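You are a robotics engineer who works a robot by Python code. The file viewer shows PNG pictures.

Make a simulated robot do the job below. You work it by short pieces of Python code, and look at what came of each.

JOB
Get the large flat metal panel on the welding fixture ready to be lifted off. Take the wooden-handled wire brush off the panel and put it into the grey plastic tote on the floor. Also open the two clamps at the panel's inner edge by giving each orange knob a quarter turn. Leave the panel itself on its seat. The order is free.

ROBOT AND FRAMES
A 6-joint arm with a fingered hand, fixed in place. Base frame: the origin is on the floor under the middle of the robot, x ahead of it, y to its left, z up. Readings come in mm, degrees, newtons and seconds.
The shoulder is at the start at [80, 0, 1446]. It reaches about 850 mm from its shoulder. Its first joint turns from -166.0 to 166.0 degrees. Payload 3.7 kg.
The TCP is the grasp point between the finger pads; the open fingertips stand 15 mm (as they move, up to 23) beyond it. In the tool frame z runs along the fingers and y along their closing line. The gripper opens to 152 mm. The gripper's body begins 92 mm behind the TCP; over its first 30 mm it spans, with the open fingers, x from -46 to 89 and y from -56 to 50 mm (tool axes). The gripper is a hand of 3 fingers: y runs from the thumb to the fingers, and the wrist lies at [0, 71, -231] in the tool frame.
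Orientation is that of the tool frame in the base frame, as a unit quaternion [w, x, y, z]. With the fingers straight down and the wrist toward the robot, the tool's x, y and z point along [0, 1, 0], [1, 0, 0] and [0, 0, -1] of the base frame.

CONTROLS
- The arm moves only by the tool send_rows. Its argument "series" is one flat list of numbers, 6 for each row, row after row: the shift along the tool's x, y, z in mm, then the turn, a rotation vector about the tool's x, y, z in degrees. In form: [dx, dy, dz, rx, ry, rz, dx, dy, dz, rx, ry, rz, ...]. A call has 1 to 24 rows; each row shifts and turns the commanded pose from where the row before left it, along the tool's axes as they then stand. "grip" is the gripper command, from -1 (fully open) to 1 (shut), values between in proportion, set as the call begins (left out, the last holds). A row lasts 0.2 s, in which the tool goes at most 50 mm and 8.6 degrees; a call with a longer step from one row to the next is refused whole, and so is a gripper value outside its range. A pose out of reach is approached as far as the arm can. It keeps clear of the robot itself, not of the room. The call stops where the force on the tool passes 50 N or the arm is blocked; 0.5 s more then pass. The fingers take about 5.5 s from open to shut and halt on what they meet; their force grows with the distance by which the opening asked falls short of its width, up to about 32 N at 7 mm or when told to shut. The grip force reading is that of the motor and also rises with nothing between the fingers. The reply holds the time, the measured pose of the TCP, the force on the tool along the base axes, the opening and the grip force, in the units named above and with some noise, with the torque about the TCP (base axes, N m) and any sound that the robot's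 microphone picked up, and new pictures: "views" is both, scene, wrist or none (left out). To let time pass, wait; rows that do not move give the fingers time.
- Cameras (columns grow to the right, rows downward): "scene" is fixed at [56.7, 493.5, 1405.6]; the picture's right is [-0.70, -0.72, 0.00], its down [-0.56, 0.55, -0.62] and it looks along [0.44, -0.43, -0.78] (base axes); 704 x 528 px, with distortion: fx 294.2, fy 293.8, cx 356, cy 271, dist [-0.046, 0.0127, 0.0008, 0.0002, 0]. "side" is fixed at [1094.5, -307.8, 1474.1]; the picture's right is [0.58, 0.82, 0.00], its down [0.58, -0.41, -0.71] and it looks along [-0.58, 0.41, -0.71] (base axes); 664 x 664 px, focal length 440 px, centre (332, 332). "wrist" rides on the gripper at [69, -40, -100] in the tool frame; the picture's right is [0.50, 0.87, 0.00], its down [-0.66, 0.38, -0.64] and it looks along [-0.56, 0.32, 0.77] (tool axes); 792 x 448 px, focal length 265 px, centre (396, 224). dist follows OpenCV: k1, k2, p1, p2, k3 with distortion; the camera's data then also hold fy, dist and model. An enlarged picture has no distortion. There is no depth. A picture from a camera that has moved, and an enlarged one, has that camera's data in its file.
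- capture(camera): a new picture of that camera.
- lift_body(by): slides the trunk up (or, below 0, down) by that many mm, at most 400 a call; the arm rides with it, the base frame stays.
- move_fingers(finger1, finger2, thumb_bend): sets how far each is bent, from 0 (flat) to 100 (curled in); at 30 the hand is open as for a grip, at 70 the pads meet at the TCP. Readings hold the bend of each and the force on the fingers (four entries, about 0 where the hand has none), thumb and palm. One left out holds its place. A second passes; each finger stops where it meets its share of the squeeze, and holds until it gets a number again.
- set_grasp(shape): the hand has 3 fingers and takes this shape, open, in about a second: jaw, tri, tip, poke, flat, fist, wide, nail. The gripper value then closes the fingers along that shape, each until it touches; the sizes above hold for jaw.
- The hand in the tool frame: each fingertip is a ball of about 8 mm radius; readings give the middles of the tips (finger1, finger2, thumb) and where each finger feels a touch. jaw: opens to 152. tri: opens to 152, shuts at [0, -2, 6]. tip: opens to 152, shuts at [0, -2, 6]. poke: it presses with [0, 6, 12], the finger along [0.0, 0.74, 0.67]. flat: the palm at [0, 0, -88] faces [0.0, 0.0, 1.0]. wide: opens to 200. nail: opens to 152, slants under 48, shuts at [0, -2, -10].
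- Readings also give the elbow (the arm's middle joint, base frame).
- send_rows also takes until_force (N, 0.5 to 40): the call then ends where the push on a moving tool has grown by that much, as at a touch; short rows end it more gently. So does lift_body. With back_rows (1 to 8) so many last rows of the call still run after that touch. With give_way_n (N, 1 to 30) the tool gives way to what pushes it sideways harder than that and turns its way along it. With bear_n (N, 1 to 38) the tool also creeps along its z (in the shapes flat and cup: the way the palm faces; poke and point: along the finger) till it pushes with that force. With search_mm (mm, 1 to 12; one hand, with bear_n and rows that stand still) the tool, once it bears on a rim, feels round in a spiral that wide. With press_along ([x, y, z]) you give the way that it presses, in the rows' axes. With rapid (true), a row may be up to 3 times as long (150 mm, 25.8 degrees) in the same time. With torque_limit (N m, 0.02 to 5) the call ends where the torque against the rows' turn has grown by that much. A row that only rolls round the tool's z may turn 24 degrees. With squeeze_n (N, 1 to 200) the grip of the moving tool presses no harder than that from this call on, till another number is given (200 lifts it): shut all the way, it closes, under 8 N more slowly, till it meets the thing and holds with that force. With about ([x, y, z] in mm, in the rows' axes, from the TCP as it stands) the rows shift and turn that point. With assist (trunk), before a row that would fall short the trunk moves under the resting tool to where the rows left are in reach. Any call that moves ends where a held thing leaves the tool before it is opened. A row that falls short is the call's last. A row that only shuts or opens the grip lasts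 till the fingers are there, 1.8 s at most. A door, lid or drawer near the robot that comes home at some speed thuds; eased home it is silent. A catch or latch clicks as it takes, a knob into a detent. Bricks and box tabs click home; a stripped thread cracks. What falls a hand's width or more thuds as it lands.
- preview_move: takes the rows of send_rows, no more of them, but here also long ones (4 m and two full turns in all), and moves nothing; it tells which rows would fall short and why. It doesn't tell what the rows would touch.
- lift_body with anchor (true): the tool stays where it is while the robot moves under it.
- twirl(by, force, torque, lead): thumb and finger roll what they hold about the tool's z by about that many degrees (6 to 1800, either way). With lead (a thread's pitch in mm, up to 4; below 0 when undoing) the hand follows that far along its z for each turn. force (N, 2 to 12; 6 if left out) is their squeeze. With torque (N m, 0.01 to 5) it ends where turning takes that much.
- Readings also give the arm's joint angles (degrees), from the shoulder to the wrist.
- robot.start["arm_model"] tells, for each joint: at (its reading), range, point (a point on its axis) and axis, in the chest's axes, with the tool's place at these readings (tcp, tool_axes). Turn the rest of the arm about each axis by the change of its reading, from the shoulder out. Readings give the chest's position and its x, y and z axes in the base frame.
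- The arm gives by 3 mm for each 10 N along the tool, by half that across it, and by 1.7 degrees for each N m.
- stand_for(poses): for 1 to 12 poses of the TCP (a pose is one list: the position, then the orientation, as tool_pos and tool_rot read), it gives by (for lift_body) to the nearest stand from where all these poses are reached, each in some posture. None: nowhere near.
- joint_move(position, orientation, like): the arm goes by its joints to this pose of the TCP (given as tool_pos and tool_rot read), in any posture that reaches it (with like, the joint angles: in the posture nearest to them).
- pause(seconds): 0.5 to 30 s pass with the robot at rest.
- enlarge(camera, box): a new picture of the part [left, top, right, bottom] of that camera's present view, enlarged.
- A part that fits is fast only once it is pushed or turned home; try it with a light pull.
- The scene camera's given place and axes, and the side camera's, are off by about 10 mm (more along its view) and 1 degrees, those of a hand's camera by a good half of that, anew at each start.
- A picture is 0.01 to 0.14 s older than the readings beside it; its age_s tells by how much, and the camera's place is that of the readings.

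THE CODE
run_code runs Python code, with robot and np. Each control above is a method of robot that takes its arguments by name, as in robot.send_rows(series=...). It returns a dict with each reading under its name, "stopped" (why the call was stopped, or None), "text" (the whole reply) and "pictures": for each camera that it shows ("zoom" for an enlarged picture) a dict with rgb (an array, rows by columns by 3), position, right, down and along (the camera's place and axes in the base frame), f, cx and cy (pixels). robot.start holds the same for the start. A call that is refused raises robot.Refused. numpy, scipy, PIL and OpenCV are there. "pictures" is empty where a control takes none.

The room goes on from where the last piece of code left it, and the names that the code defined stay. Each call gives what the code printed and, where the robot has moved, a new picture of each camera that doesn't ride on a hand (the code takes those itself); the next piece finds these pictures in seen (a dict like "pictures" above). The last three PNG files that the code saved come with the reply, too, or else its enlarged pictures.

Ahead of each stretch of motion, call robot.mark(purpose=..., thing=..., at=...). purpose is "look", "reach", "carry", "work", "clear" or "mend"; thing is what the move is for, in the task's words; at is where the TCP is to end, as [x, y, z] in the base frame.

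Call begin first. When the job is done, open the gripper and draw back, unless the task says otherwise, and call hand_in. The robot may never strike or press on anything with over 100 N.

Request:
begin()

```text
The code runs in /workdir/runs/start0.
t: 0.0
tool_pos: [533.8, -58.9, 922.6]
tool_rot: [-0.001, 0.707, 0.707, -0.001]
wrist_force: [0.6, 0.2, 1.1]
moment: [0.01, -0.01, 0.03]
width: 152.1
gripper_force: 0.1
shape: jaw
bend: [30.0, 30.0, 30.0]
finger forces: [0.1, 0.0, 0.1, 0.1, 0.1, 0.1]
fingertips: [[73.1, 42.0, 6.6], [-73.9, 42.8, 5.2], [0.2, -84.0, 6.5]]
joint angles: [6.5, 50.0, 0.0, 25.4, -4.6, -115.2, -6.9]
elbow: [361.6, -32.1, 1252.6]
trunk travel left (down, up): [-806.0, 34.0]
chest position: [0.9, -0.4, 1445.1]
chest axes: [[1.0, 0.0, 0.0], [0.0, 1.0, 0.0], [0.0, 0.0, 1.0]]
at 0 s; pictures: scene, side
```

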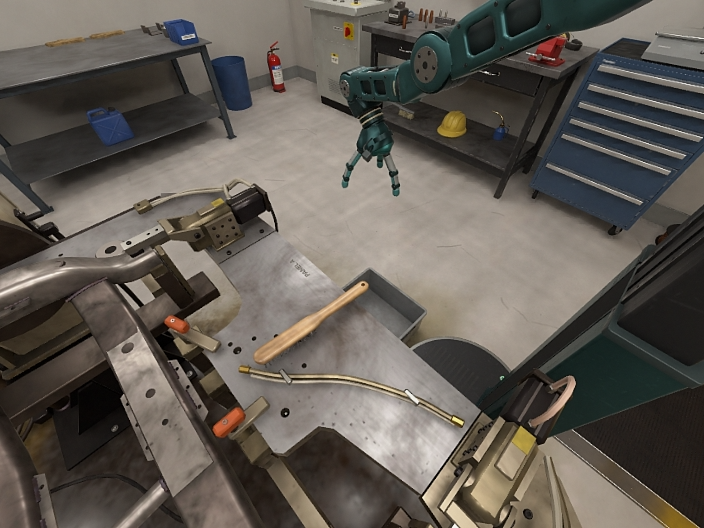

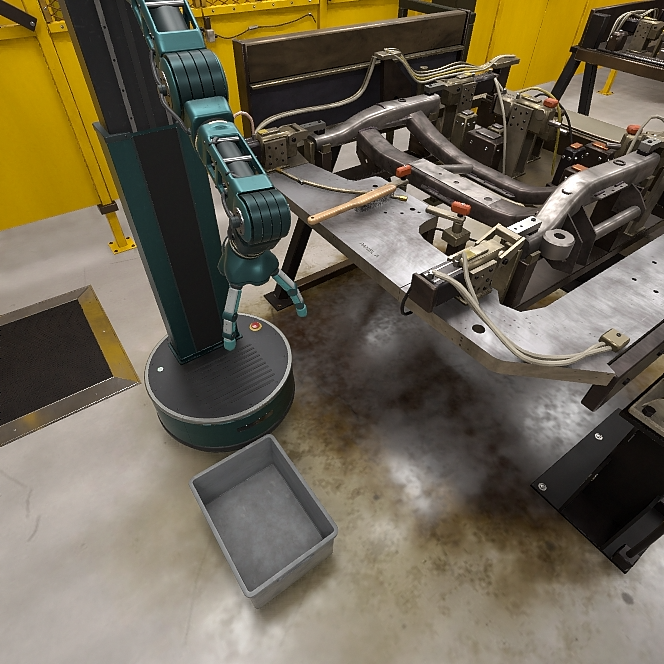

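```python
import json
print({k:v for k,v in robot.start.items() if k not in('pictures','text')})
from PIL import Image
def save(p,name):
    Image.fromarray(np.asarray(p['rgb']).astype(np.uint8)).save(name)
for c,p in robot.start['pictures'].items():
    print(c,{k:v for k,v in p.items() if k!='rgb'})
z1=robot.enlarge(camera='scene',box=[140,260,400,455])['pictures']['zoom']
z2=robot.enlarge(camera='side',box=[290,120,490,290])['pictures']['zoom']
w=robot.capture(camera='wrist')['pictures']['wrist']
for z in (z1,z2,w): print(z['rgb'].shape,{k:v for k,v in z.items() if k!='rgb'})
save(z1,'z1.png');save(z2,'z2.png');save(w,'w.png')
```

```text
{'stopped': None, 't': 0.0, 'tool_pos': [533.8, -58.9, 922.6], 'tool_rot': [-0.001, 0.707, 0.707, -0.001], 'wrist_force': [0.6, 0.2, 1.1], 'moment': [0.01, -0.01, 0.03], 'width': 152.1, 'gripper_force': 0.1, 'shape': 'jaw', 'bend': [30.0, 30.0, 30.0], 'finger forces': [0.1, 0.0, 0.1, 0.1, 0.1, 0.1], 'fingertips': [[73.1, 42.0, 6.6], [-73.9, 42.8, 5.2], [0.2, -84.0, 6.5]], 'joint angles': [6.5, 50.0, 0.0, 25.4, -4.6, -115.2, -6.9], 'elbow': [361.6, -32.1, 1252.6], 'trunk travel left (down, up)': [-806.0, 34.0], 'chest position': [0.9, -0.4, 1445.1], 'chest axes': [[1.0, 0.0, 0.0], [0.0, 1.0, 0.0], [0.0, 0.0, 1.0]], 'arm_model': {'at': [6.46, 49.97, 0.0, 25.44, -4.58, -115.17, -6.9], 'range': [[-164.0, 164.0], [-66.0, 124.0], [0.0, 0.0], [2.0, 147.0], [-164.0, 164.0], [-115.0, 55.0], [-172.0, 172.0]], 'point': [[79.9, 0.0, 98.3], [79.9, 0.0, 0.1], [157.8, -8.8, -65.8], [362.0, -31.9, -192.6], [433.8, -40.0, -247.6], [604.9, -59.4, -292.4], [559.9, -59.4, -346.0]], 'axis': [[0.0, 0.0, -1.0], [-0.1124, -0.9937, 0.0], [0.0, 0.0, 0.0], [-0.1124, -0.9937, 0.0], [0.9616, -0.1088, -0.2518], [-0.0921, -0.9927, 0.0773], [-0.6428, 0.0, -0.7661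]], 'slides': [False, False, False, False, False, False, False], 'tcp': [534.2, -59.4, -523.0], 'tool_axes': [[0.0, 1.0, 0.0], [1.0, 0.0, 0.0], [0.0, 0.0, -1.0]]}}
scene {'position': array([  56.7,  493.5, 1405.6]), 'right': array([-0.6972, -0.7168,  0.    ]), 'down': array([-0.5624,  0.547 , -0.6201]), 'along': array([ 0.4445, -0.4324, -0.7845]), 'f': 294.2, 'cx': 356.0, 'cy': 271.0, 'fy': 293.8, 'dist': array([-0.046 ,  0.0127,  0.0008,  0.0002,  0.    ]), 'model': 'radial', 'age_s': 0.095}
wrist {'position': array([ 494.6,    9.1, 1022.6]), 'right': array([8.661e-01, 4.998e-01, 6.000e-04]), 'down': array([ 0.3819, -0.6626,  0.6443]), 'along': array([ 0.3225, -0.5579, -0.7648]), 'f': 265.1, 'cx': 396.0, 'cy': 224.0, 'age_s': 0.108}
side {'position': array([1094.5, -307.8, 1474.1]), 'right': array([0.5767, 0.8169, 0.    ]), 'down': array([ 0.5767, -0.4071, -0.7083]), 'along': array([-0.5787,  0.4085, -0.7059]), 'f': 439.7, 'cx': 332.0, 'cy': 332.0, 'age_s': 0.112}
(525, 704, 3) {'position': array([  56.7,  493.5, 1405.6]), 'right': array([-0.6972, -0.7168,  0.    ]), 'down': array([-0.5624,  0.547 , -0.6201]), 'along': array([ 0.4445, -0.4324, -0.7845]), 'f': 766.0, 'cx': 584.5, 'cy': 29.5, 'age_s': 0.095}
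(664, 664, 3) {'position': array([1094.5, -307.8, 1474.1]), 'right': array([0.5767, 0.8169, 0.    ]), 'down': array([ 0.5767, -0.4071, -0.7083]), 'along': array([-0.5787,  0.4085, -0.7059]), 'f': 1459.7, 'cx': 139.4, 'cy': 753.6, 'age_s': 0.112}
(448, 792, 3) {'position': array([ 494.6,    9.1, 1022.6]), 'right': array([8.661e-01, 4.998e-01, 6.000e-04]), 'down': array([ 0.3819, -0.6626,  0.6443]), 'along': array([ 0.3225, -0.5579, -0.7648]), 'f': 265.1, 'cx': 396.0, 'cy': 224.0, 'age_s': 0.108}
at 0 s; pictures: z1.png, z2.png, w.png
```

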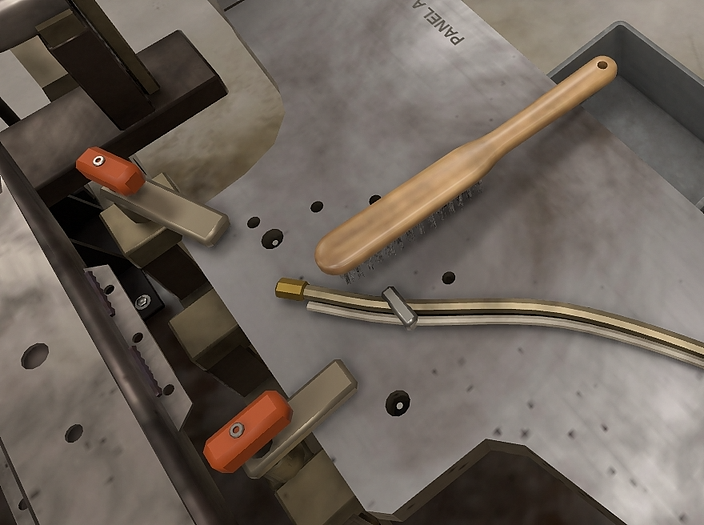

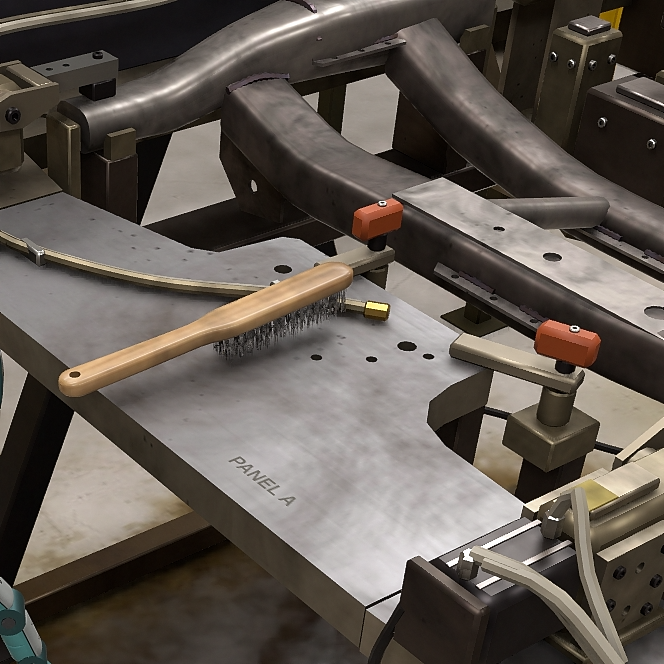

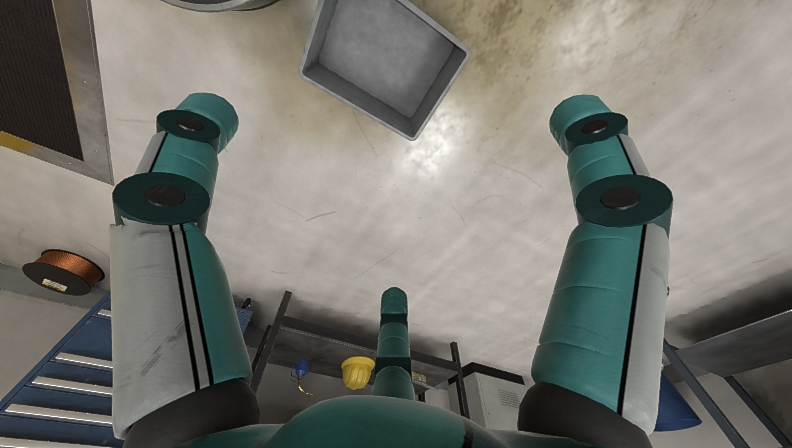

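```python
import cv2
from scipy.spatial.transform import Rotation as Rot
def ray(p,uv):
    u,v=uv
    if 'dist' in p:
        K=np.array([[p['f'],0,p['cx']],[0,p['fy'],p['cy']],[0,0,1]])
        x,y=cv2.undistortPoints(np.array([[[u,v]]],float),K,np.array(p['dist'])).ravel()
    else:
        x=(u-p['cx'])/p['f'];y=(v-p['cy'])/p['f']
    d=x*np.array(p['right'])+y*np.array(p['down'])+np.array(p['along'])
    return np.array(p['position'],float),d/np.linalg.norm(d)
def tri(*obs):
    A=np.zeros((3,3));b=np.zeros(3);R=[]
    for p,uv in obs:
        o,d=ray(p,uv);M=np.eye(3)-np.outer(d,d);A+=M;b+=M@o;R.append((o,M))
    X=np.linalg.solve(A,b)
    return X.round(1),[round(float(np.linalg.norm(M@(X-o))),1) for o,M in R]
def onz(p,uv,z):
    o,d=ray(p,uv);return (o+d*(z-o[2])/d[2]).round(1)
def proj(p,X):
    v=np.array(X,float)-p['position'];c=np.array([v@p['right'],v@p['down'],v@p['along']])
    if 'dist' in p:
        K=np.array([[p['f'],0,p['cx']],[0,p['fy'],p['cy']],[0,0,1]])
        return cv2.projectPoints(c[None],np.zeros(3),np.zeros(3),K,np.array(p['dist']))[0].ravel()
    return np.array([p['cx']+p['f']*c[0]/c[2],p['cy']+p['f']*c[1]/c[2]])
print('hole',tri((z1,(602,65)),(z2,(75,374))))
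print('kA',tri((z1,(98,160)),(z2,(575,327))))
print('kB',tri((z1,(236,430)),(z2,(382,203))))
print('h1',tri((z1,(272,238)),(z2,(407,346))))
print('h2',tri((z1,(253,222)),(z2,(428,356))))
print('h3',tri((z1,(317,206)),(z2,(371,359))))
print('h4',tri((z1,(397,403)),(z2,(283,269))))
print('brass',tri((z1,(291,288)),(z2,(377,310))))
zs={}
zs['sA']=robot.enlarge(camera='scene',box=[150,295,240,365])['pictures']['zoom']
zs['sB']=robot.enlarge(camera='scene',box=[195,385,285,455])['pictures']['zoom']
zs['dA']=robot.enlarge(camera='side',box=[410,175,490,255])['pictures']['zoom']
zs['dB']=robot.enlarge(camera='side',box=[360,140,440,220])['pictures']['zoom']
save(zs['sA'],'a.png');save(zs['sB'],'b.png')
Image.fromarray(np.hstack([zs['dA']['rgb'],zs['dB']['rgb']])).save('c.png')
```

```text
hole (array([292.7, 220.9, 910.3]), [17.2, 17.2])
kA (array([467.9, 547. , 931.7]), [10.8, 10.8])
kB (array([243.4, 557.8, 941.1]), [13.4, 13.4])
h1 (array([361. , 487.9, 884.9]), [13.6, 13.6])
h2 (array([381.4, 491.5, 884.6]), [13.6, 13.6])
h3 (array([360.2, 451.2, 884.5]), [14.1, 14.1])
h4 (array([209.6, 486. , 887.3]), [15.2, 15.2])
brass (array([315.4, 496.2, 893.6]), [14.2, 14.2])
at 0 s; pictures: a.png, b.png, c.png
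```

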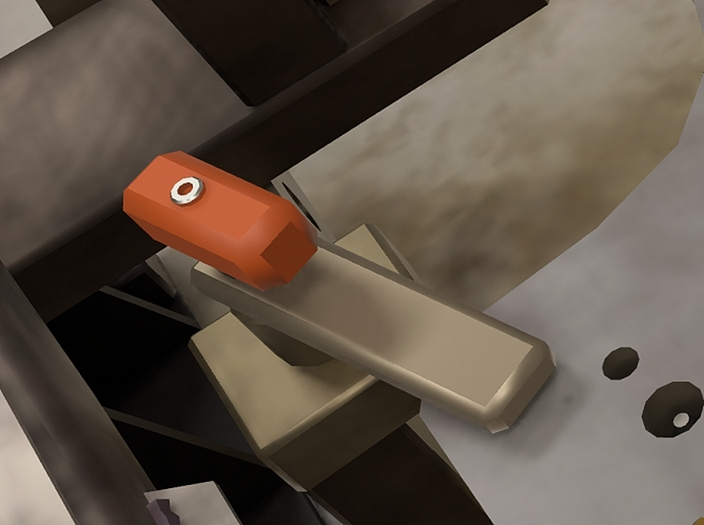

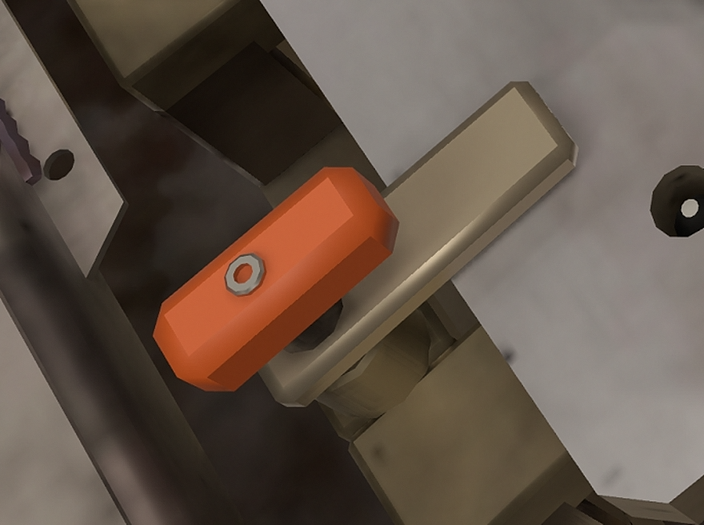

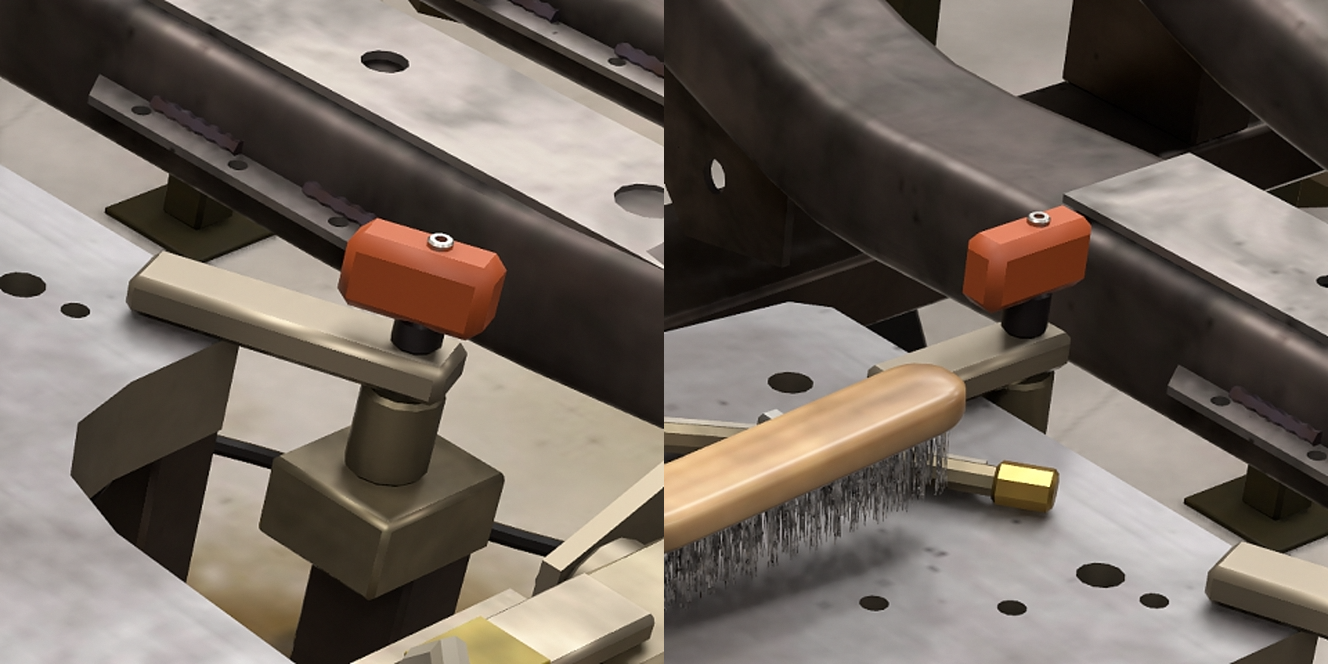

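```python
S0=robot.start['pictures']['scene'];D0=robot.start['pictures']['side']
def Rq(q): return Rot.from_quat([q[1],q[2],q[3],q[0]]).as_matrix()
def tips(r): return np.array(r['tool_pos'])+np.array(r['fingertips'])@Rq(r['tool_rot']).T
T0=tips(robot.start);print(T0)
zs['sH']=robot.enlarge(camera='scene',box=[320,130,420,205])['pictures']['zoom']
zs['dH']=robot.enlarge(camera='side',box=[205,245,320,360])['pictures']['zoom']
for k in('sH','dH'):
    print(k,[proj(zs[k],t).round(1) for t in T0])
save(zs['sH'],'a.png');save(zs['dH'],'b.png')
```

```text
[[ 575.78116155   14.2         915.88121476]
 [ 576.58511874 -132.8         917.27894608]
 [ 449.78194858  -58.7         916.33764929]]
sH [array([210. , 365.3]), array([451.3, 223.1]), array([561.9, 423.6])]
dH [array([622.3, 395.2]), array([216. , 583.6]), array([241.3, 273.9])]
at 0 s; pictures: a.png, b.png
```

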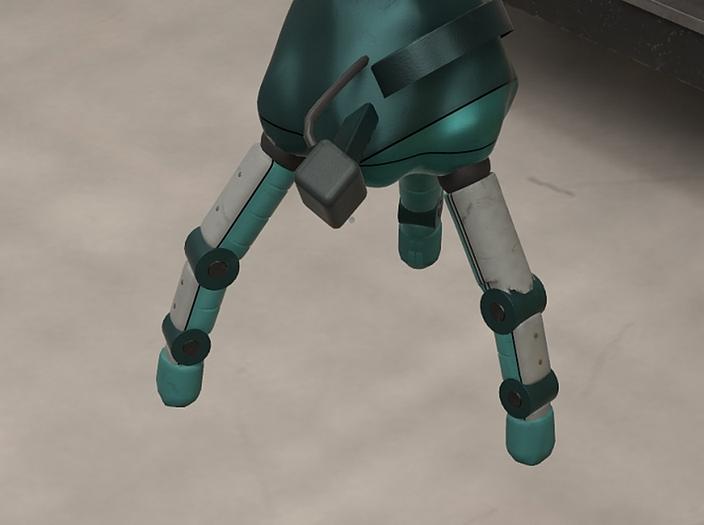

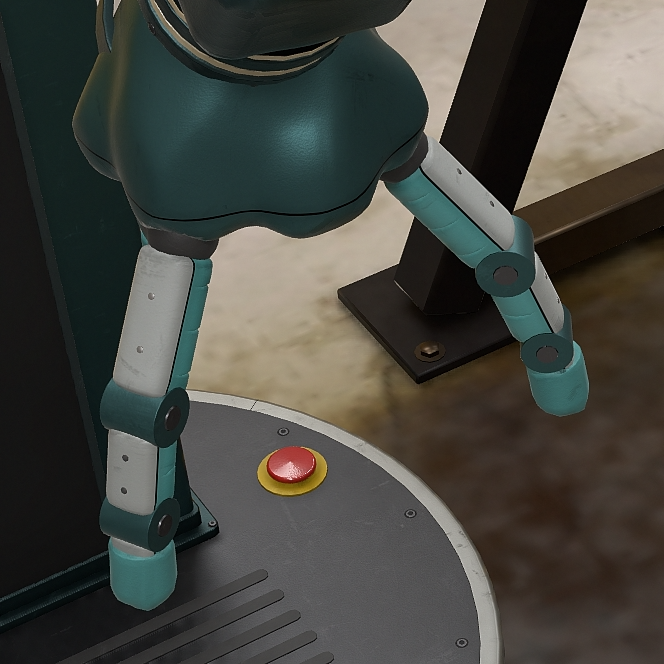

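```python
zs['sT']=robot.enlarge(camera='scene',box=[325,255,445,350])['pictures']['zoom']
zs['dT']=robot.enlarge(camera='side',box=[170,425,360,615])['pictures']['zoom']
zs['wT']=robot.enlarge(camera='wrist',box=[280,0,490,150])['pictures']['zoom']
save(zs['sT'],'a.png');save(zs['dT'],'b.png');save(zs['wT'],'c.png')
```

```text
at 0 s; pictures: a.png, b.png, c.png
```

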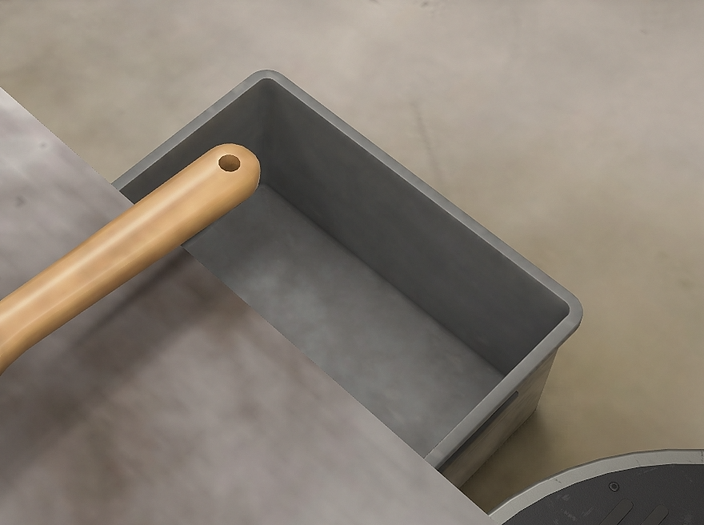

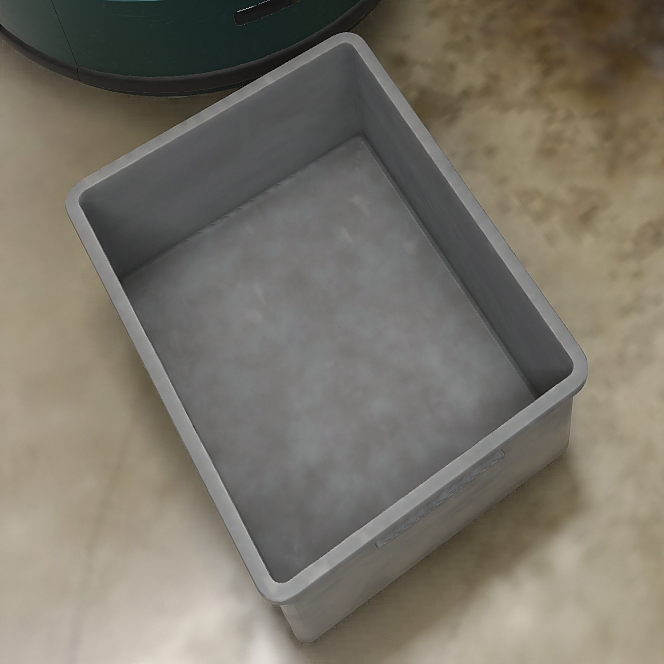

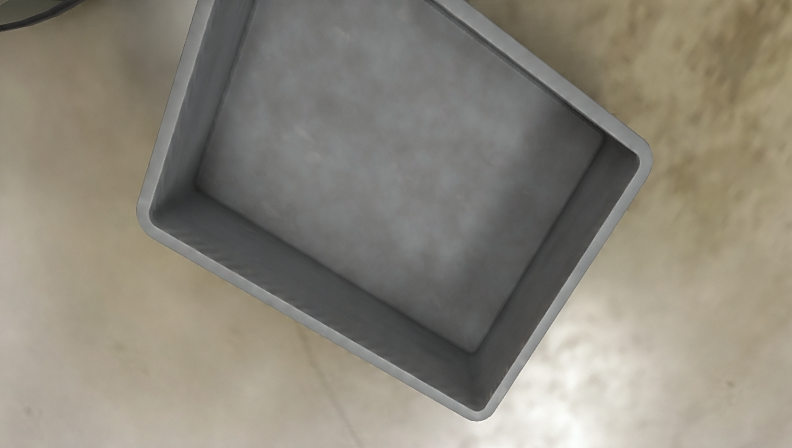

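```python
zs['sBr']=robot.enlarge(camera='scene',box=[235,272,380,380])['pictures']['zoom']
zs['dBr']=robot.enlarge(camera='side',box=[300,150,415,265])['pictures']['zoom']
zs['dP']=robot.enlarge(camera='side',box=[240,70,600,430])['pictures']['zoom']
save(zs['sBr'],'a.png');save(zs['dBr'],'b.png');save(zs['dP'],'c.png')
```

```text
at 0 s; pictures: a.png, b.png, c.png
```

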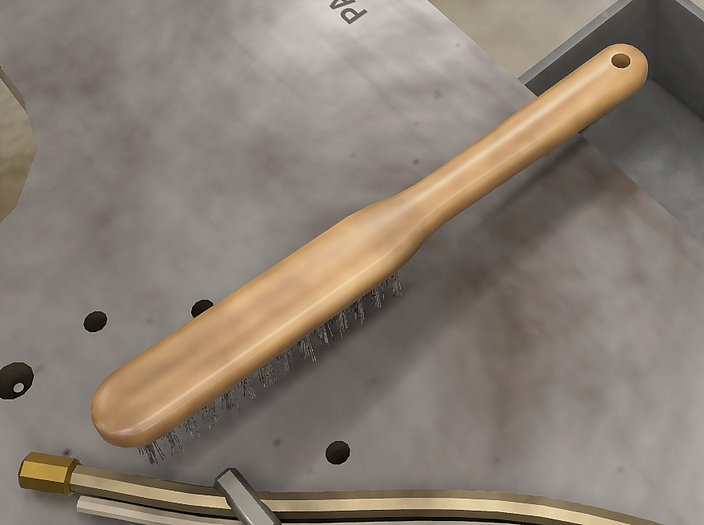

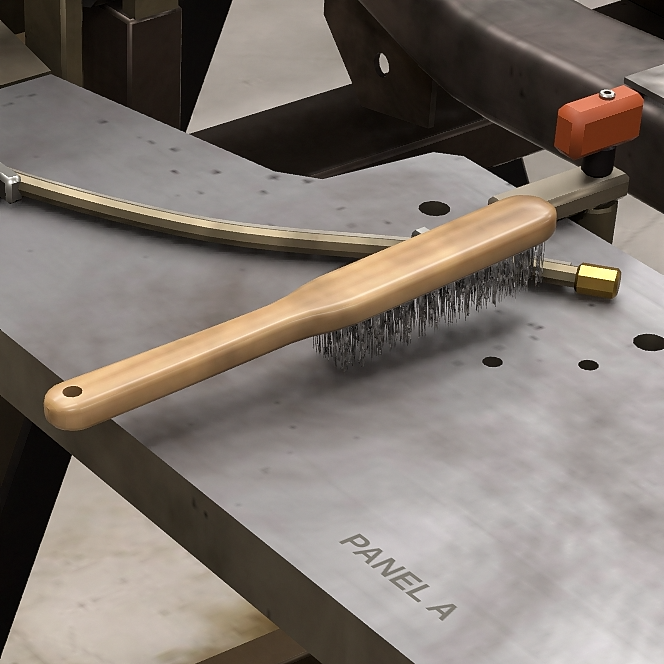

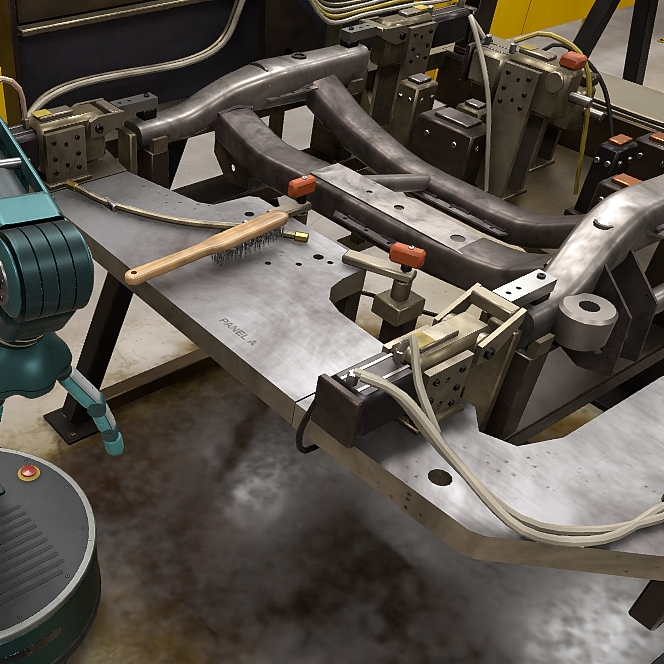

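```python
from scipy.optimize import least_squares
zs['z1']=z1;zs['z2']=z2;zs['w0']=w
camof=lambda k:{'z1':'scene','z2':'side'}.get(k,{'s':'scene','d':'side','w':'wrist'}.get(k[0]))
OBS={
'f1':[('sH',(180,387)),('dH',(562,391))],
'f2':[('sH',(420,249)),('dH',(144,579))],
'th':[('sH',(530,443))],
'bh':[('sBr',(620.5,61)),('dBr',(72,391.5))],
'kA':[('sA',(187,189)),('dA',(440,238.5))],
'kB':[('sB',(244,274)),('dB',(1038-664,216))],
'h1':[('sA',(673,409)),('dB',(1100-664,575))],
'h2':[('sA',(620,363)),('dB',(1154-664,600.5))],
'h3':[('sBr',(95,321)),('dB',(1012-664,607.5))],
'h5':[('sBr',(203,310)),('dB',(874-664,603))],
'h4':[('z1',(397.5,403.5)),('dB',(790-664,382))],
't1':[('sT',(267,75)),('dT',(279,591)),('wT',(480,415))],
't2':[('sT',(576,310)),('dT',(73,198)),('wT',(145,218))],
't3':[('dT',(581,368)),('wT',(646,158))],
'tb1':[('sT',(265,183)),('wT',(474,352))],
'pc':[('z1',(486,439)),('dBr',(318,178))],
}
KNOWN={'f1':T0[0],'f2':T0[1],'th':T0[2]}
PLANE=['h1','h2','h3','h4','h5']
CI={'scene':0,'side':1,'wrist':2}
def corr(p,c):
    B=np.array([p['right'],p['down'],p['along']],float).T
    B2=B@Rot.from_rotvec(np.radians(c[3:])).as_matrix()
    q=dict(p);q['position']=np.array(p['position'])+B@c[:3];q['right'],q['down'],q['along']=B2.T
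    return q
SIG={'pc':3,'tb1':3,'t1':2,'t2':2,'t3':2}
def ba(show=True):
    global CAL,PTS
    names=list(OBS)
    X0=[KNOWN[n] if n in KNOWN else tri(*[(zs[k],uv) for k,uv in OBS[n]])[0] for n in names]
    def res(x,pr=False):
        C=x[:18].reshape(3,6);P=x[18:].reshape(-1,3);r=[]
        r+=list(C[0]/[7,7,12,.7,.7,.7])+list(C[1]/[7,7,12,.7,.7,.7])+list(C[2]/[4,4,6,.4,.4,.4])
        for n,X in zip(names,P):
            ee=[]
            for k,uv in OBS[n]:
                p=corr(zs[k],C[CI[camof(k)]])
                e=(proj(p,X)-uv)/p['f']
                s=(0.001 if camof(k)!='wrist' else 0.003)*SIG.get(n,1)
                r+=list(e/s);ee.append((k,(e*np.linalg.norm(X-p['position'])).round(1).tolist()))
            if n in KNOWN: r+=list((X-KNOWN[n])/1.2)
            if pr: print(n,X.round(1),ee)
        z=np.array([P[names.index(n)][2] for n in PLANE]);r+=list((z-z.mean())/0.5)
        return np.array(r)
    s=least_squares(res,np.r_[np.zeros(18),np.ravel(X0)],loss='soft_l1')
    CAL=s.x[:18].reshape(3,6);PTS=dict(zip(names,s.x[18:].reshape(-1,3)))
    if show: print(CAL.round(2));res(s.x,True)
    cov=np.linalg.inv(s.jac.T@s.jac);sd=np.sqrt(np.diag(cov))[18:].reshape(-1,3)
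    print('sd',{n:sd[names.index(n)].round(1) for n in('kA','kB','bh')})
ba()
C=lambda k:corr(zs[k],CAL[CI[camof(k)]])
```

```text
[[ 6.95  0.17 -6.99  0.48  0.2   0.52]
 [ 4.05 -0.01  9.27 -0.09  1.1  -0.12]
 [-1.18  0.9  -0.15 -0.12 -0.17 -0.16]]
f1 [576.6  14.2 916.1] [('sH', [-0.0, 0.3]), ('dH', [-0.2, -0.2])]
f2 [ 576.1 -132.6  916.8] [('sH', [0.2, -0.5]), ('dH', [0.2, 0.1])]
th [449.7 -58.9 916.5] [('sH', [-0.1, 0.1])]
bh [299.8 224.7 909.3] [('sBr', [0.0, -0.0]), ('dBr', [0.1, 0.0])]
kA [483.6 548.7 929.6] [('sA', [0.0, 0.0]), ('dA', [0.1, -0.0])]
kB [254.5 565.1 935.1] [('sB', [-0.0, -0.0]), ('dB', [-0.1, 0.0])]
h1 [373.7 491.8 881.6] [('sA', [0.0, -0.0]), ('dB', [0.1, -0.1])]
h2 [394.9 495.  881.6] [('sA', [0.0, -0.0]), ('dB', [0.1, -0.1])]
h3 [372.8 454.9 881.6] [('sBr', [0.0, 0.0]), ('dB', [0.0, 0.0])]
h5 [346.  420.9 881.6] [('sBr', [-0.1, -0.0]), ('dB', [-0.2, -0.1])]
h4 [219.  492.9 881.6] [('z1', [-0.0, 0.0]), ('dB', [-0.2, 0.3])]
t1 [ 714.3 -266.7  179.7] [('sT', [-0.4, 0.1]), ('dT', [-0.4, -0.0]), ('wT', [0.5, -0.3])]
t2 [ 337.3 -266.   179.3] [('sT', [-0.3, 0.3]), ('dT', [0.5, 0.0]), ('wT', [-1.9, 1.9])]
t3 [715.5  10.2 181.7] [('dT', [-0.3, 0.1]), ('wT', [0.8, -0.4])]
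tb1 [ 704.2 -259.6   13.4] [('sT', [-1.4, 0.0]), ('wT', [-4.8, 0.9])]
pc [163.4 465.8 882.5] [('z1', [0.2, -0.0]), ('dBr', [1.3, -0.1])]
sd {'kA': array([4.2, 5.1, 3.5]), 'kB': array([4.6, 5.6, 3.7]), 'bh': array([2.8, 3.1, 2.2])}
at 0 s; pictures: none, as the robot has not moved
```

```python
def ortho(p,z,xr,yr,s=2.0,grid=50):
    xs=np.arange(xr[0],xr[1],1/s);ys=np.arange(yr[1],yr[0],-1/s)
    X,Y=np.meshgrid(xs,ys);V=np.stack([X,Y,np.full_like(X,z)],-1)-p['position']
    a=V@p['right'];b=V@p['down'];c=V@p['along'];x=a/c;y=b/c
    if 'dist' in p:
        k1,k2,p1,p2,k3=p['dist'];r2=x*x+y*y;k=1+k1*r2+k2*r2**2
        x,y=x*k+2*p1*x*y+p2*(r2+2*x*x),y*k+p1*(r2+2*y*y)+2*p2*x*y
    u=p['cx']+p['f']*x;v=p['cy']+p.get('fy',p['f'])*y
    u[c<=0]=-1e4
    im=cv2.remap(np.asarray(p['rgb']).astype(np.uint8),u.astype(np.float32),v.astype(np.float32),cv2.INTER_CUBIC)
    ov=im.copy()
    for gx in range(int(np.ceil(xr[0]/grid))*grid,int(xr[1]),grid):
        c0=int((gx-xr[0])*s);cv2.line(ov,(c0,0),(c0,im.shape[0]),(0,255,255),1);cv2.putText(im,str(gx),(c0+2,12),0,0.4,(255,255,0),1);cv2.putText(ov,str(gx),(c0+2,12),0,0.4,(255,255,0),1)
    for gy in range(int(np.ceil(yr[0]/grid))*grid,int(yr[1]),grid):
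        r0=int((yr[1]-gy)*s);cv2.line(ov,(0,r0),(im.shape[1],r0),(0,255,255),1);cv2.putText(im,str(gy),(2,r0-2),0,0.4,(255,255,0),1);cv2.putText(ov,str(gy),(2,r0-2),0,0.4,(255,255,0),1)
    return cv2.addWeighted(im,0.7,ov,0.3,0)
zs['sW']=robot.enlarge(camera='scene',box=[60,160,560,528])['pictures']['zoom']
Image.fromarray(ortho(C('sW'),881.6,(-100,750),(150,750),1.3)).save('a.png')
ims=[ortho(C('sA'),927,(430,530),(500,600),5,10),ortho(C('dA'),927,(430,530),(500,600),5,10)]
ims2=[ortho(C('sB'),932.5,(205,305),(510,610),5,10),ortho(C('dB'),932.5,(205,305),(510,610),5,10)]
Image.fromarray(np.vstack([np.hstack(ims),np.hstack(ims2)])).save('b.png')
Image.fromarray(np.hstack([ortho(C('sBr'),915,(240,380),(190,520),3,20),ortho(C('dBr'),915,(240,380),(190,520),3,20)])).save('c.png')
print(onz(C('dT'),(350,38),180))
```

```text
[338.4  13.4 180. ]
at 0 s; pictures: a.png, b.png, c.png
```

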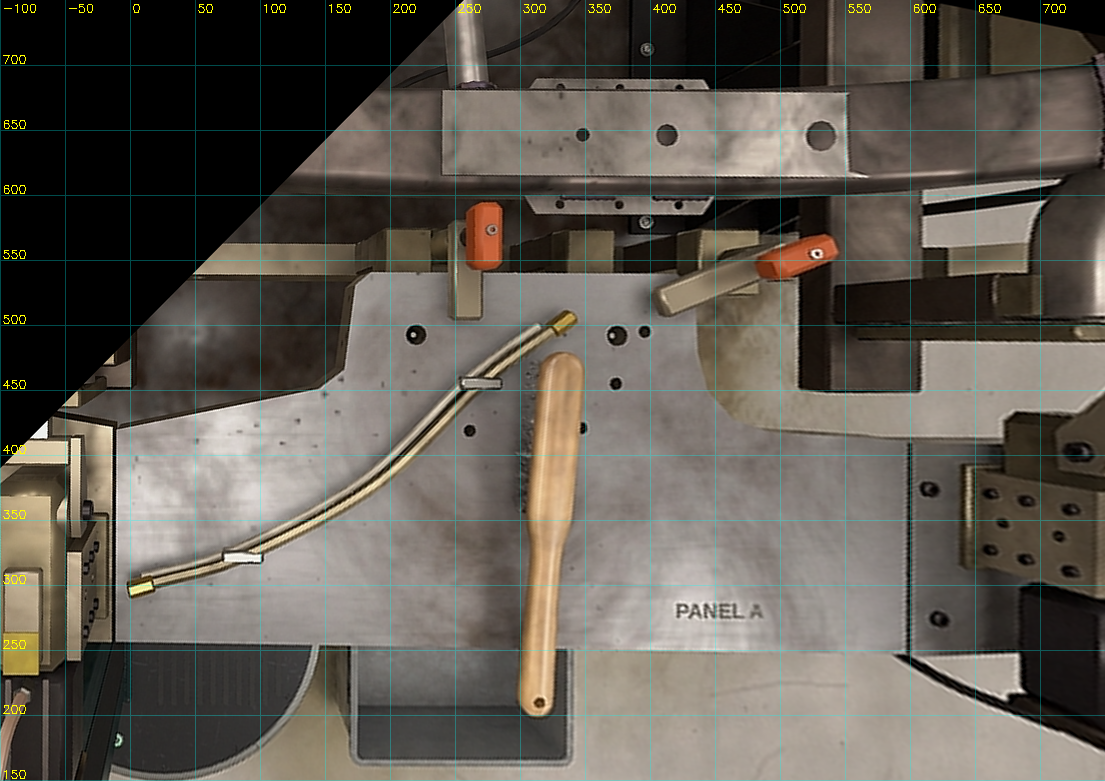

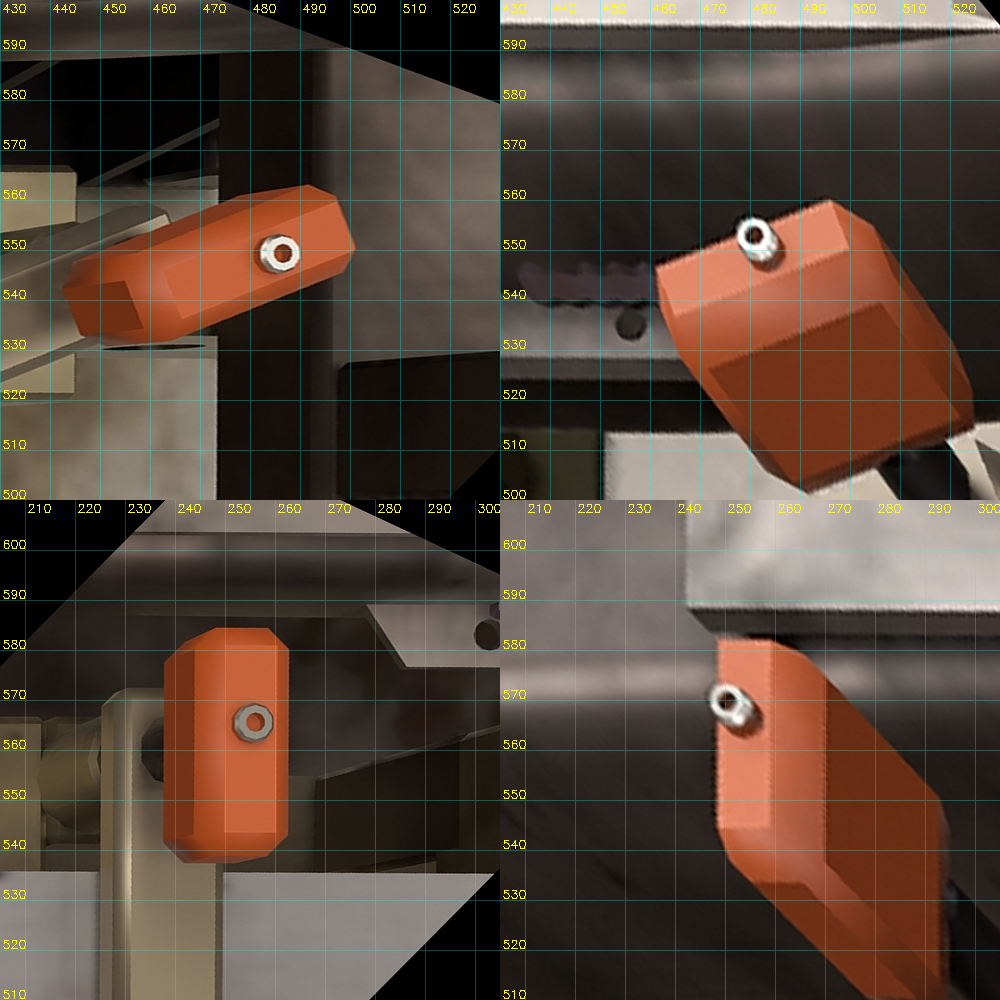

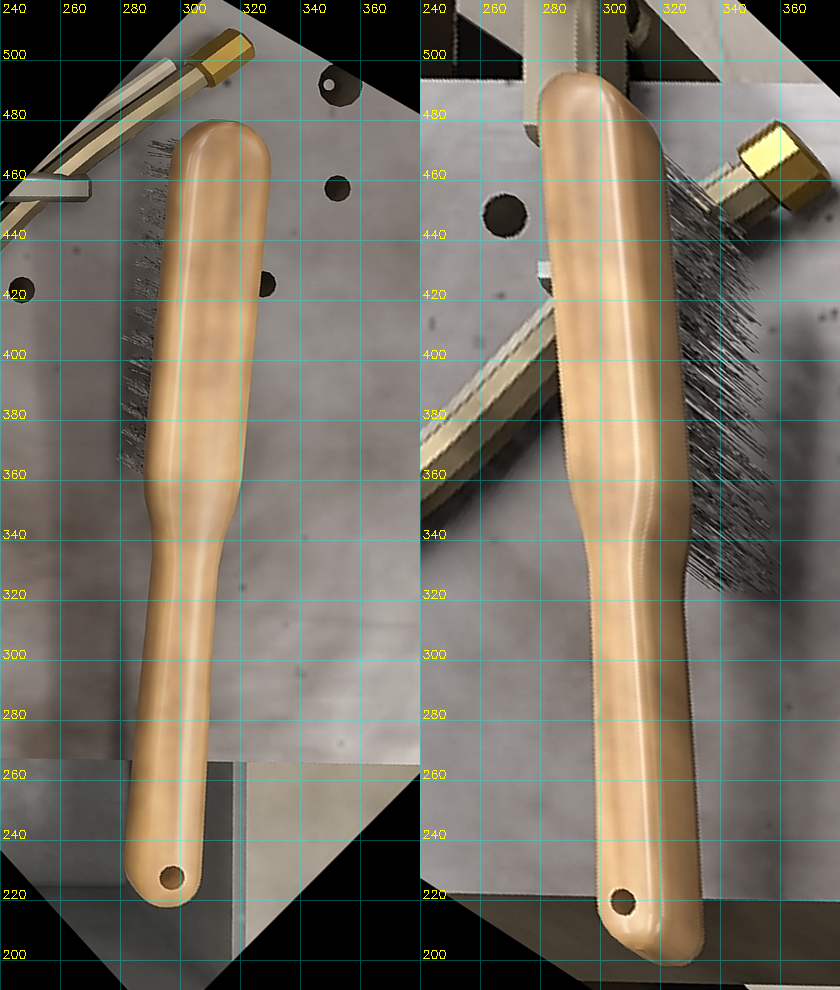

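```python
os_=C('sBr')['position'];od_=C('dBr')['position']
def plane(o,a,b):
    n=np.cross(np.array(a)-o,np.array(b)-o);n/=np.linalg.norm(n);return n,n@o
def axis_at(ps,pd,y):
    A=np.array([ps[0],pd[0],[0,1,0]]);return np.linalg.solve(A,[ps[1],pd[1],y]).round(1)
ps=plane(os_,(313,460,915),(305,370,915));pd=plane(od_,(300.7,460,915),(308,370,915))
print('head',[axis_at(ps,pd,y) for y in(470,420,370)])
ps=plane(os_,(301,320,915),(294.7,240,915));pd=plane(od_,(312.7,310,915),(316.5,230,915))
print('handle',[axis_at(ps,pd,y) for y in(330,280,225)])
# knob corners
print('B top corners',tri((C('sB'),(325,176)),(C('dB'),(983-664,231))),tri((C('sB'),(353,213)),(C('dB'),(998-664,240))),tri((C('sB'),(190,355)),(C('dB'),(1084-664,215))),tri((C('sB'),(164,317)),(C('dB'),(1069-664,206))))
print('A top corners',tri((C('sA'),(274,200)),(C('dA'),(378,219))),tri((C('sA'),(246,227)),(C('dA'),(365,231))),tri((C('sA'),(160,155)),(C('dA'),(497,252))),tri((C('sA'),(132,181)),(C('dA'),(486,264))))
print('A top corners2',tri((C('sA'),(246,227)),(C('dA'),(378,219))),tri((C('sA'),(274,200)),(C('dA'),(365,231))),tri((C('sA'),(132,181)),(C('dA'),(497,252))),tri((C('sA'),(160,155)),(C('dA'),(486,264))))
print('xmember hole',tri((C('z1'),(34,355)),(C('z2'),(552,257))),tri((C('z1'),(74,433)),(C('z2'),(498,228))))
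AM=robot.start['arm_model']
Q0=np.array(AM['at']);RNG=np.array(AM['range']);AP=np.array(AM['point']);AX=np.array(AM['axis'])
JI=[0,1,3,4,5,6]
def fk(q,chest=(0,0,1445.6),pts=False):
    R=np.eye(3);t=np.zeros(3);P=[]
    for i in JI:
        P.append(R@AP[i]+t+chest)
        Ri=Rot.from_rotvec(AX[i]/np.linalg.norm(AX[i])*np.radians(q[i]-Q0[i])).as_matrix()
        t=t+R@(AP[i]-Ri@AP[i]);R=R@Ri
    p=R@np.array(AM['tcp'])+t+chest;Rt=R@np.array(AM['tool_axes']).T
    return (p,Rt,np.array(P)) if pts else (p,Rt)
def ik(p,R,q0,chest=(0,0,1445.6)):
    def f(x):
        q=np.zeros(7);q[JI]=x;pp,RR=fk(q,chest)
        return np.r_[pp-p,300*Rot.from_matrix(RR@R.T).as_rotvec()]
    x0=np.clip(np.array(q0)[JI],RNG[JI,0]+.01,RNG[JI,1]-.01)
    s=least_squares(f,x0,bounds=(RNG[JI,0],RNG[JI,1]));q=np.zeros(7);q[JI]=s.x
    return q,np.linalg.norm(s.fun)
def Rdown(yaw):  # yaw: direction of tool y in base
    c,s=np.cos(np.radians(yaw)),np.sin(np.radians(yaw))
    return np.array([[-s,c,0],[c,s,0],[0,0,-1]]).T
np.set_printoptions(suppress=True,linewidth=160,precision=2)
for nm,p,ch in(('A',(484,549,920),1445.6),('B',(254,565,925),1445.6),('brush',(307,380,920),1445.6),('tote',(526,-128,50),645)):
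    print(nm)
    az=np.degrees(np.arctan2(p[1],p[0]-80))
    for yaw in range(-180,180,20):
        q,e=ik(np.array(p),Rdown(yaw),[-az,50,0,40,0,-80,0],(0,0,ch))
        print(yaw,q.round(0),round(e,1))
```

```text
head [array([309.8, 470. , 922.5]), array([307.9, 420. , 918. ]), array([305.9, 370. , 913.4])]
handle [array([304.6, 330. , 909.7]), array([302.5, 280. , 906.4]), array([300.1, 225. , 902.7])]
B top corners (array([256.6, 541.3, 937.6]), [2.4, 2.4]) (array([252.8, 545.8, 930.4]), [2.8, 2.8]) (array([253.4, 583.9, 929.2]), [3.2, 3.2]) (array([256.9, 579. , 936.6]), [1.7, 1.7])
A top corners (array([466.4, 536.3, 930.8]), [2.7, 2.7]) (array([463.5, 541.6, 926.2]), [2.0, 2.0]) (array([499.9, 551.2, 930.6]), [2.5, 2.5]) (array([497.4, 556.9, 926. ]), [1.7, 1.7])
A top corners2 (array([463.7, 543.1, 928.6]), [0.4, 0.4]) (array([466.3, 534.8, 928.4]), [0.4, 0.4]) (array([497.2, 558.1, 928.4]), [0.3, 0.3]) (array([500. , 550. , 928.2]), [0.5, 0.5])
xmember hole (array([385. , 634.2, 921.6]), [0.4, 0.4]) (array([324.3, 634.3, 922.2]), [0.2, 0.2])
A
-180 [-58.  58.   0.  13. -44. -48. -98.] 84.1
-160 [ -57.   57.    0.   13.  -38.  -36. -119.] 71.6
-140 [ -55.   57.    0.   13.  -20.  -27. -151.] 64.0
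-120 [-53.  57.   0.  13.  10. -25. 166.] 62.8
-100 [-51.  57.   0.  13.  33. -33. 129.] 68.1
-80 [-50.  58.   0.  13.  43. -44. 105.] 79.1
-60 [-49.  58.   0.  13.  44. -56.  87.] 93.8
-40 [-48.  59.   0.  13.  42. -67.  73.] 110.3
-20 [-49.  60.   0.  13.  37. -77.  58.] 126.5
0 [-50.  60.   0.  13.  29. -86.  44.] 140.7
20 [-51.  61.   0.  13.  19. -92.  28.] 151.4
40 [-52.  61.   0.  13.   8. -96.  12.] 157.6
60 [-54.  61.   0.  13.  -4. -97.  -5.] 158.5
80 [-56.  61.   0.  13. -15. -94. -22.] 154.2
100 [-57.  61.   0.  13. -26. -89. -38.] 145.0
120 [-58.  60.   0.  13. -34. -81. -53.] 132.0
140 [-59.  59.   0.  13. -40. -71. -67.] 116.3
160 [-59.  58.   0.  13. -44. -60. -82.] 99.7
B
-180 [-79.  57.   0.  13. -43. -65. -83.] 29.9
-160 [ -79.   56.    0.   13.  -43.  -53. -100.] 13.4
-140 [ -77.   57.    0.   11.  -37.  -40. -120.] 0.0
-120 [ -75.   46.    0.   34.  -14.  -42. -158.] 0.0
-100 [-72.  46.   0.  35.   8. -41. 168.] 0.0
-80 [-69.  50.   0.  26.  28. -44. 134.] 0.0
-60 [-67.  56.   0.  13.  42. -50. 105.] 9.1
-40 [-66.  57.   0.  13.  44. -62.  88.] 25.0
-20 [-66.  57.   0.  13.  41. -73.  73.] 42.2
0 [-67.  58.   0.  13.  36. -84.  58.] 58.9
20 [-68.  59.   0.  13.  29. -92.  44.] 73.2
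40 [-70.  59.   0.  13.  19. -98.  28.] 83.8
60 [ -72.   60.    0.   13.    8. -102.   11.] 89.8
80 [ -74.   60.    0.   13.   -4. -102.   -6.] 90.6
100 [ -76.   59.    0.   13.  -16. -100.  -23.] 86.1
120 [-77.  59.   0.  13. -26. -94. -39.] 76.7
140 [-79.  58.   0.  13. -34. -86. -54.] 63.3
160 [-79.  58.   0.  13. -40. -77. -69.] 47.2
brush
-180 [ -68.   20.    0.   81.  -37.  -84. -114.] 0.0
-160 [ -66.   16.    0.   87.  -29.  -74. -134.] 0.0
-140 [ -63.   14.    0.   90.  -16.  -67. -156.] 0.0
-120 [-56.  13.   0.  91.   6. -64. 172.] 22.5
-100 [-55.  14.   0.  90.  17. -67. 154.] 0.0
-80 [-52.  16.   0.  86.  29. -75. 132.] 0.0
-60 [-51.  20.   0.  81.  37. -85. 113.] 0.0
-40 [-50.  24.   0.  73.  40. -96.  95.] 0.0
-20 [ -50.   29.    0.   65.   39. -106.   78.] 0.0
0 [ -52.   34.    0.   56.   34. -114.   59.] 0.0
20 [ -54.   42.    0.   39.   23. -115.   38.] 10.2
40 [ -57.   48.    0.   28.   12. -115.   18.] 10.6
60 [ -59.   49.    0.   25.   -1. -115.   -1.] 9.7
80 [ -62.   48.    0.   28.  -13. -115.  -19.] 10.8
100 [ -64.   42.    0.   41.  -24. -115.  -40.] 9.8
120 [ -67.   34.    0.   57.  -34. -113.  -61.] 0.0
140 [ -68.   29.    0.   66.  -39. -105.  -79.] 0.0
160 [-68.  24.   0.  74. -40. -95. -97.] 0.0
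tote
-180 [ 19.  18.   0.  69.  16. -49. 155.] 0.0
-160 [ 22.  20.   0.  65.  31. -57. 128.] 0.0
-140 [ 24.  25.   0.  58.  39. -68. 106.] 0.0
-120 [ 25.  30.   0.  48.  41. -78.  86.] 0.0
-100 [ 24.  39.   0.  31.  39. -84.  66.] 0.0
-80 [ 23.  48.   0.  13.  33. -86.  47.] 8.9
-60 [ 21.  49.   0.  13.  24. -93.  33.] 20.6
-40 [ 19.  49.   0.  13.  13. -97.  18.] 28.5
-20 [ 17.  49.   0.  13.   2. -99.   3.] 31.8
0 [ 14.  49.   0.  13.  -9. -98. -12.] 30.4
20 [ 12.  49.   0.  13. -20. -95. -27.] 24.3
40 [  9.  48.   0.  13. -29. -89. -42.] 14.0
60 [  8.  47.   0.  13. -37. -81. -55.] 0.3
80 [  7.  33.   0.  42. -41. -81. -79.] 0.0
100 [  8.  27.   0.  54. -40. -72. -98.] 0.0
120 [   9.   22.    0.   63.  -35.  -61. -119.] 0.0
140 [  12.   19.    0.   68.  -23.  -52. -143.] 0.0
160 [  15.   17.    0.   70.   -5.  -47. -172.] 3.9
at 0 s; pictures: none, as the robot has not moved
```

```python
def onplane(p,uv,P0,n):
    o,d=ray(p,uv);n=np.array(n,float);return o+d*((np.array(P0)-o)@n)/(d@n)
kA=PTS['kA'].copy();kB=PTS['kB'].copy()
aA=np.radians(24.1);uA=np.array([np.cos(aA),np.sin(aA),0]);nA=np.array([np.sin(aA),-np.cos(aA),0])
for hw in(9,10,11):
    print(hw,[ (lambda X:(round((X-kA)@uA,1),round(X[2],1)))(onplane(C('dA'),uv,kA+hw*nA,nA)) for uv in((353,256),(477,291),(467,335),(345,299))])
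print('bar',[ (lambda X:(round((X-kA)@uA,1),round(X[2],1)))(onplane(C('dA'),uv,kA+11*nA,nA)) for uv in((135,287),(131,310),(437,382),(432,404))])
P0=np.array(robot.start['tool_pos']);R0=Rq(robot.start['tool_rot'])
def fj(k,uv,rad,off):
    rad=np.array(rad);t=np.array([-rad[1],rad[0],0]);n=R0@t
    s=np.sign((C(k)['position']-P0)@n)
    X=R0.T@(onplane(C(k),uv,P0+s*off*n,n)-P0);return round(X@rad,1),round(X[2],1)
print('f1 side',[fj('dH',uv,[.866,.5,0],o) for uv,o in(((405,160),0),((505,274),12),((546,353),11),((562,391),0))])
print('f1 scene',[fj('sH',uv,[.866,.5,0],o) for uv,o in(((280,150),0),((217,269),12),((190,348),11),((180,387),0))])
print('th scene',[fj('sH',uv,[0,-1,0],o) for uv,o in(((465,172),0),((498,311),12),((514,398),11),((530,443),0))])
```

```text
9 [(np.float64(-22.3), np.float64(921.7)), (np.float64(16.0), np.float64(921.4)), (np.float64(16.4), np.float64(907.0)), (np.float64(-21.7), np.float64(907.6))]
10 [(np.float64(-22.0), np.float64(922.3)), (np.float64(16.2), np.float64(922.0)), (np.float64(16.6), np.float64(907.6)), (np.float64(-21.5), np.float64(908.2))]
11 [(np.float64(-21.8), np.float64(922.8)), (np.float64(16.4), np.float64(922.5)), (np.float64(16.7), np.float64(908.1)), (np.float64(-21.3), np.float64(908.7))]
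bar [(np.float64(-85.9), np.float64(893.6)), (np.float64(-85.8), np.float64(885.7)), (np.float64(11.6), np.float64(890.7)), (np.float64(11.7), np.float64(883.2))]
f1 side [(np.float64(41.9), np.float64(-88.3)), (np.float64(69.1), np.float64(-52.9)), (np.float64(80.2), np.float64(-19.4)), (np.float64(85.0), np.float64(7.1))]
f1 scene [(np.float64(42.5), np.float64(-91.4)), (np.float64(70.9), np.float64(-53.2)), (np.float64(82.5), np.float64(-19.5)), (np.float64(84.8), np.float64(5.7))]
th scene [(np.float64(39.4), np.float64(-91.9)), (np.float64(70.7), np.float64(-53.0)), (np.float64(81.9), np.float64(-19.4)), (np.float64(84.1), np.float64(6.1))]
at 0 s; pictures: none, as the robot has not moved
```

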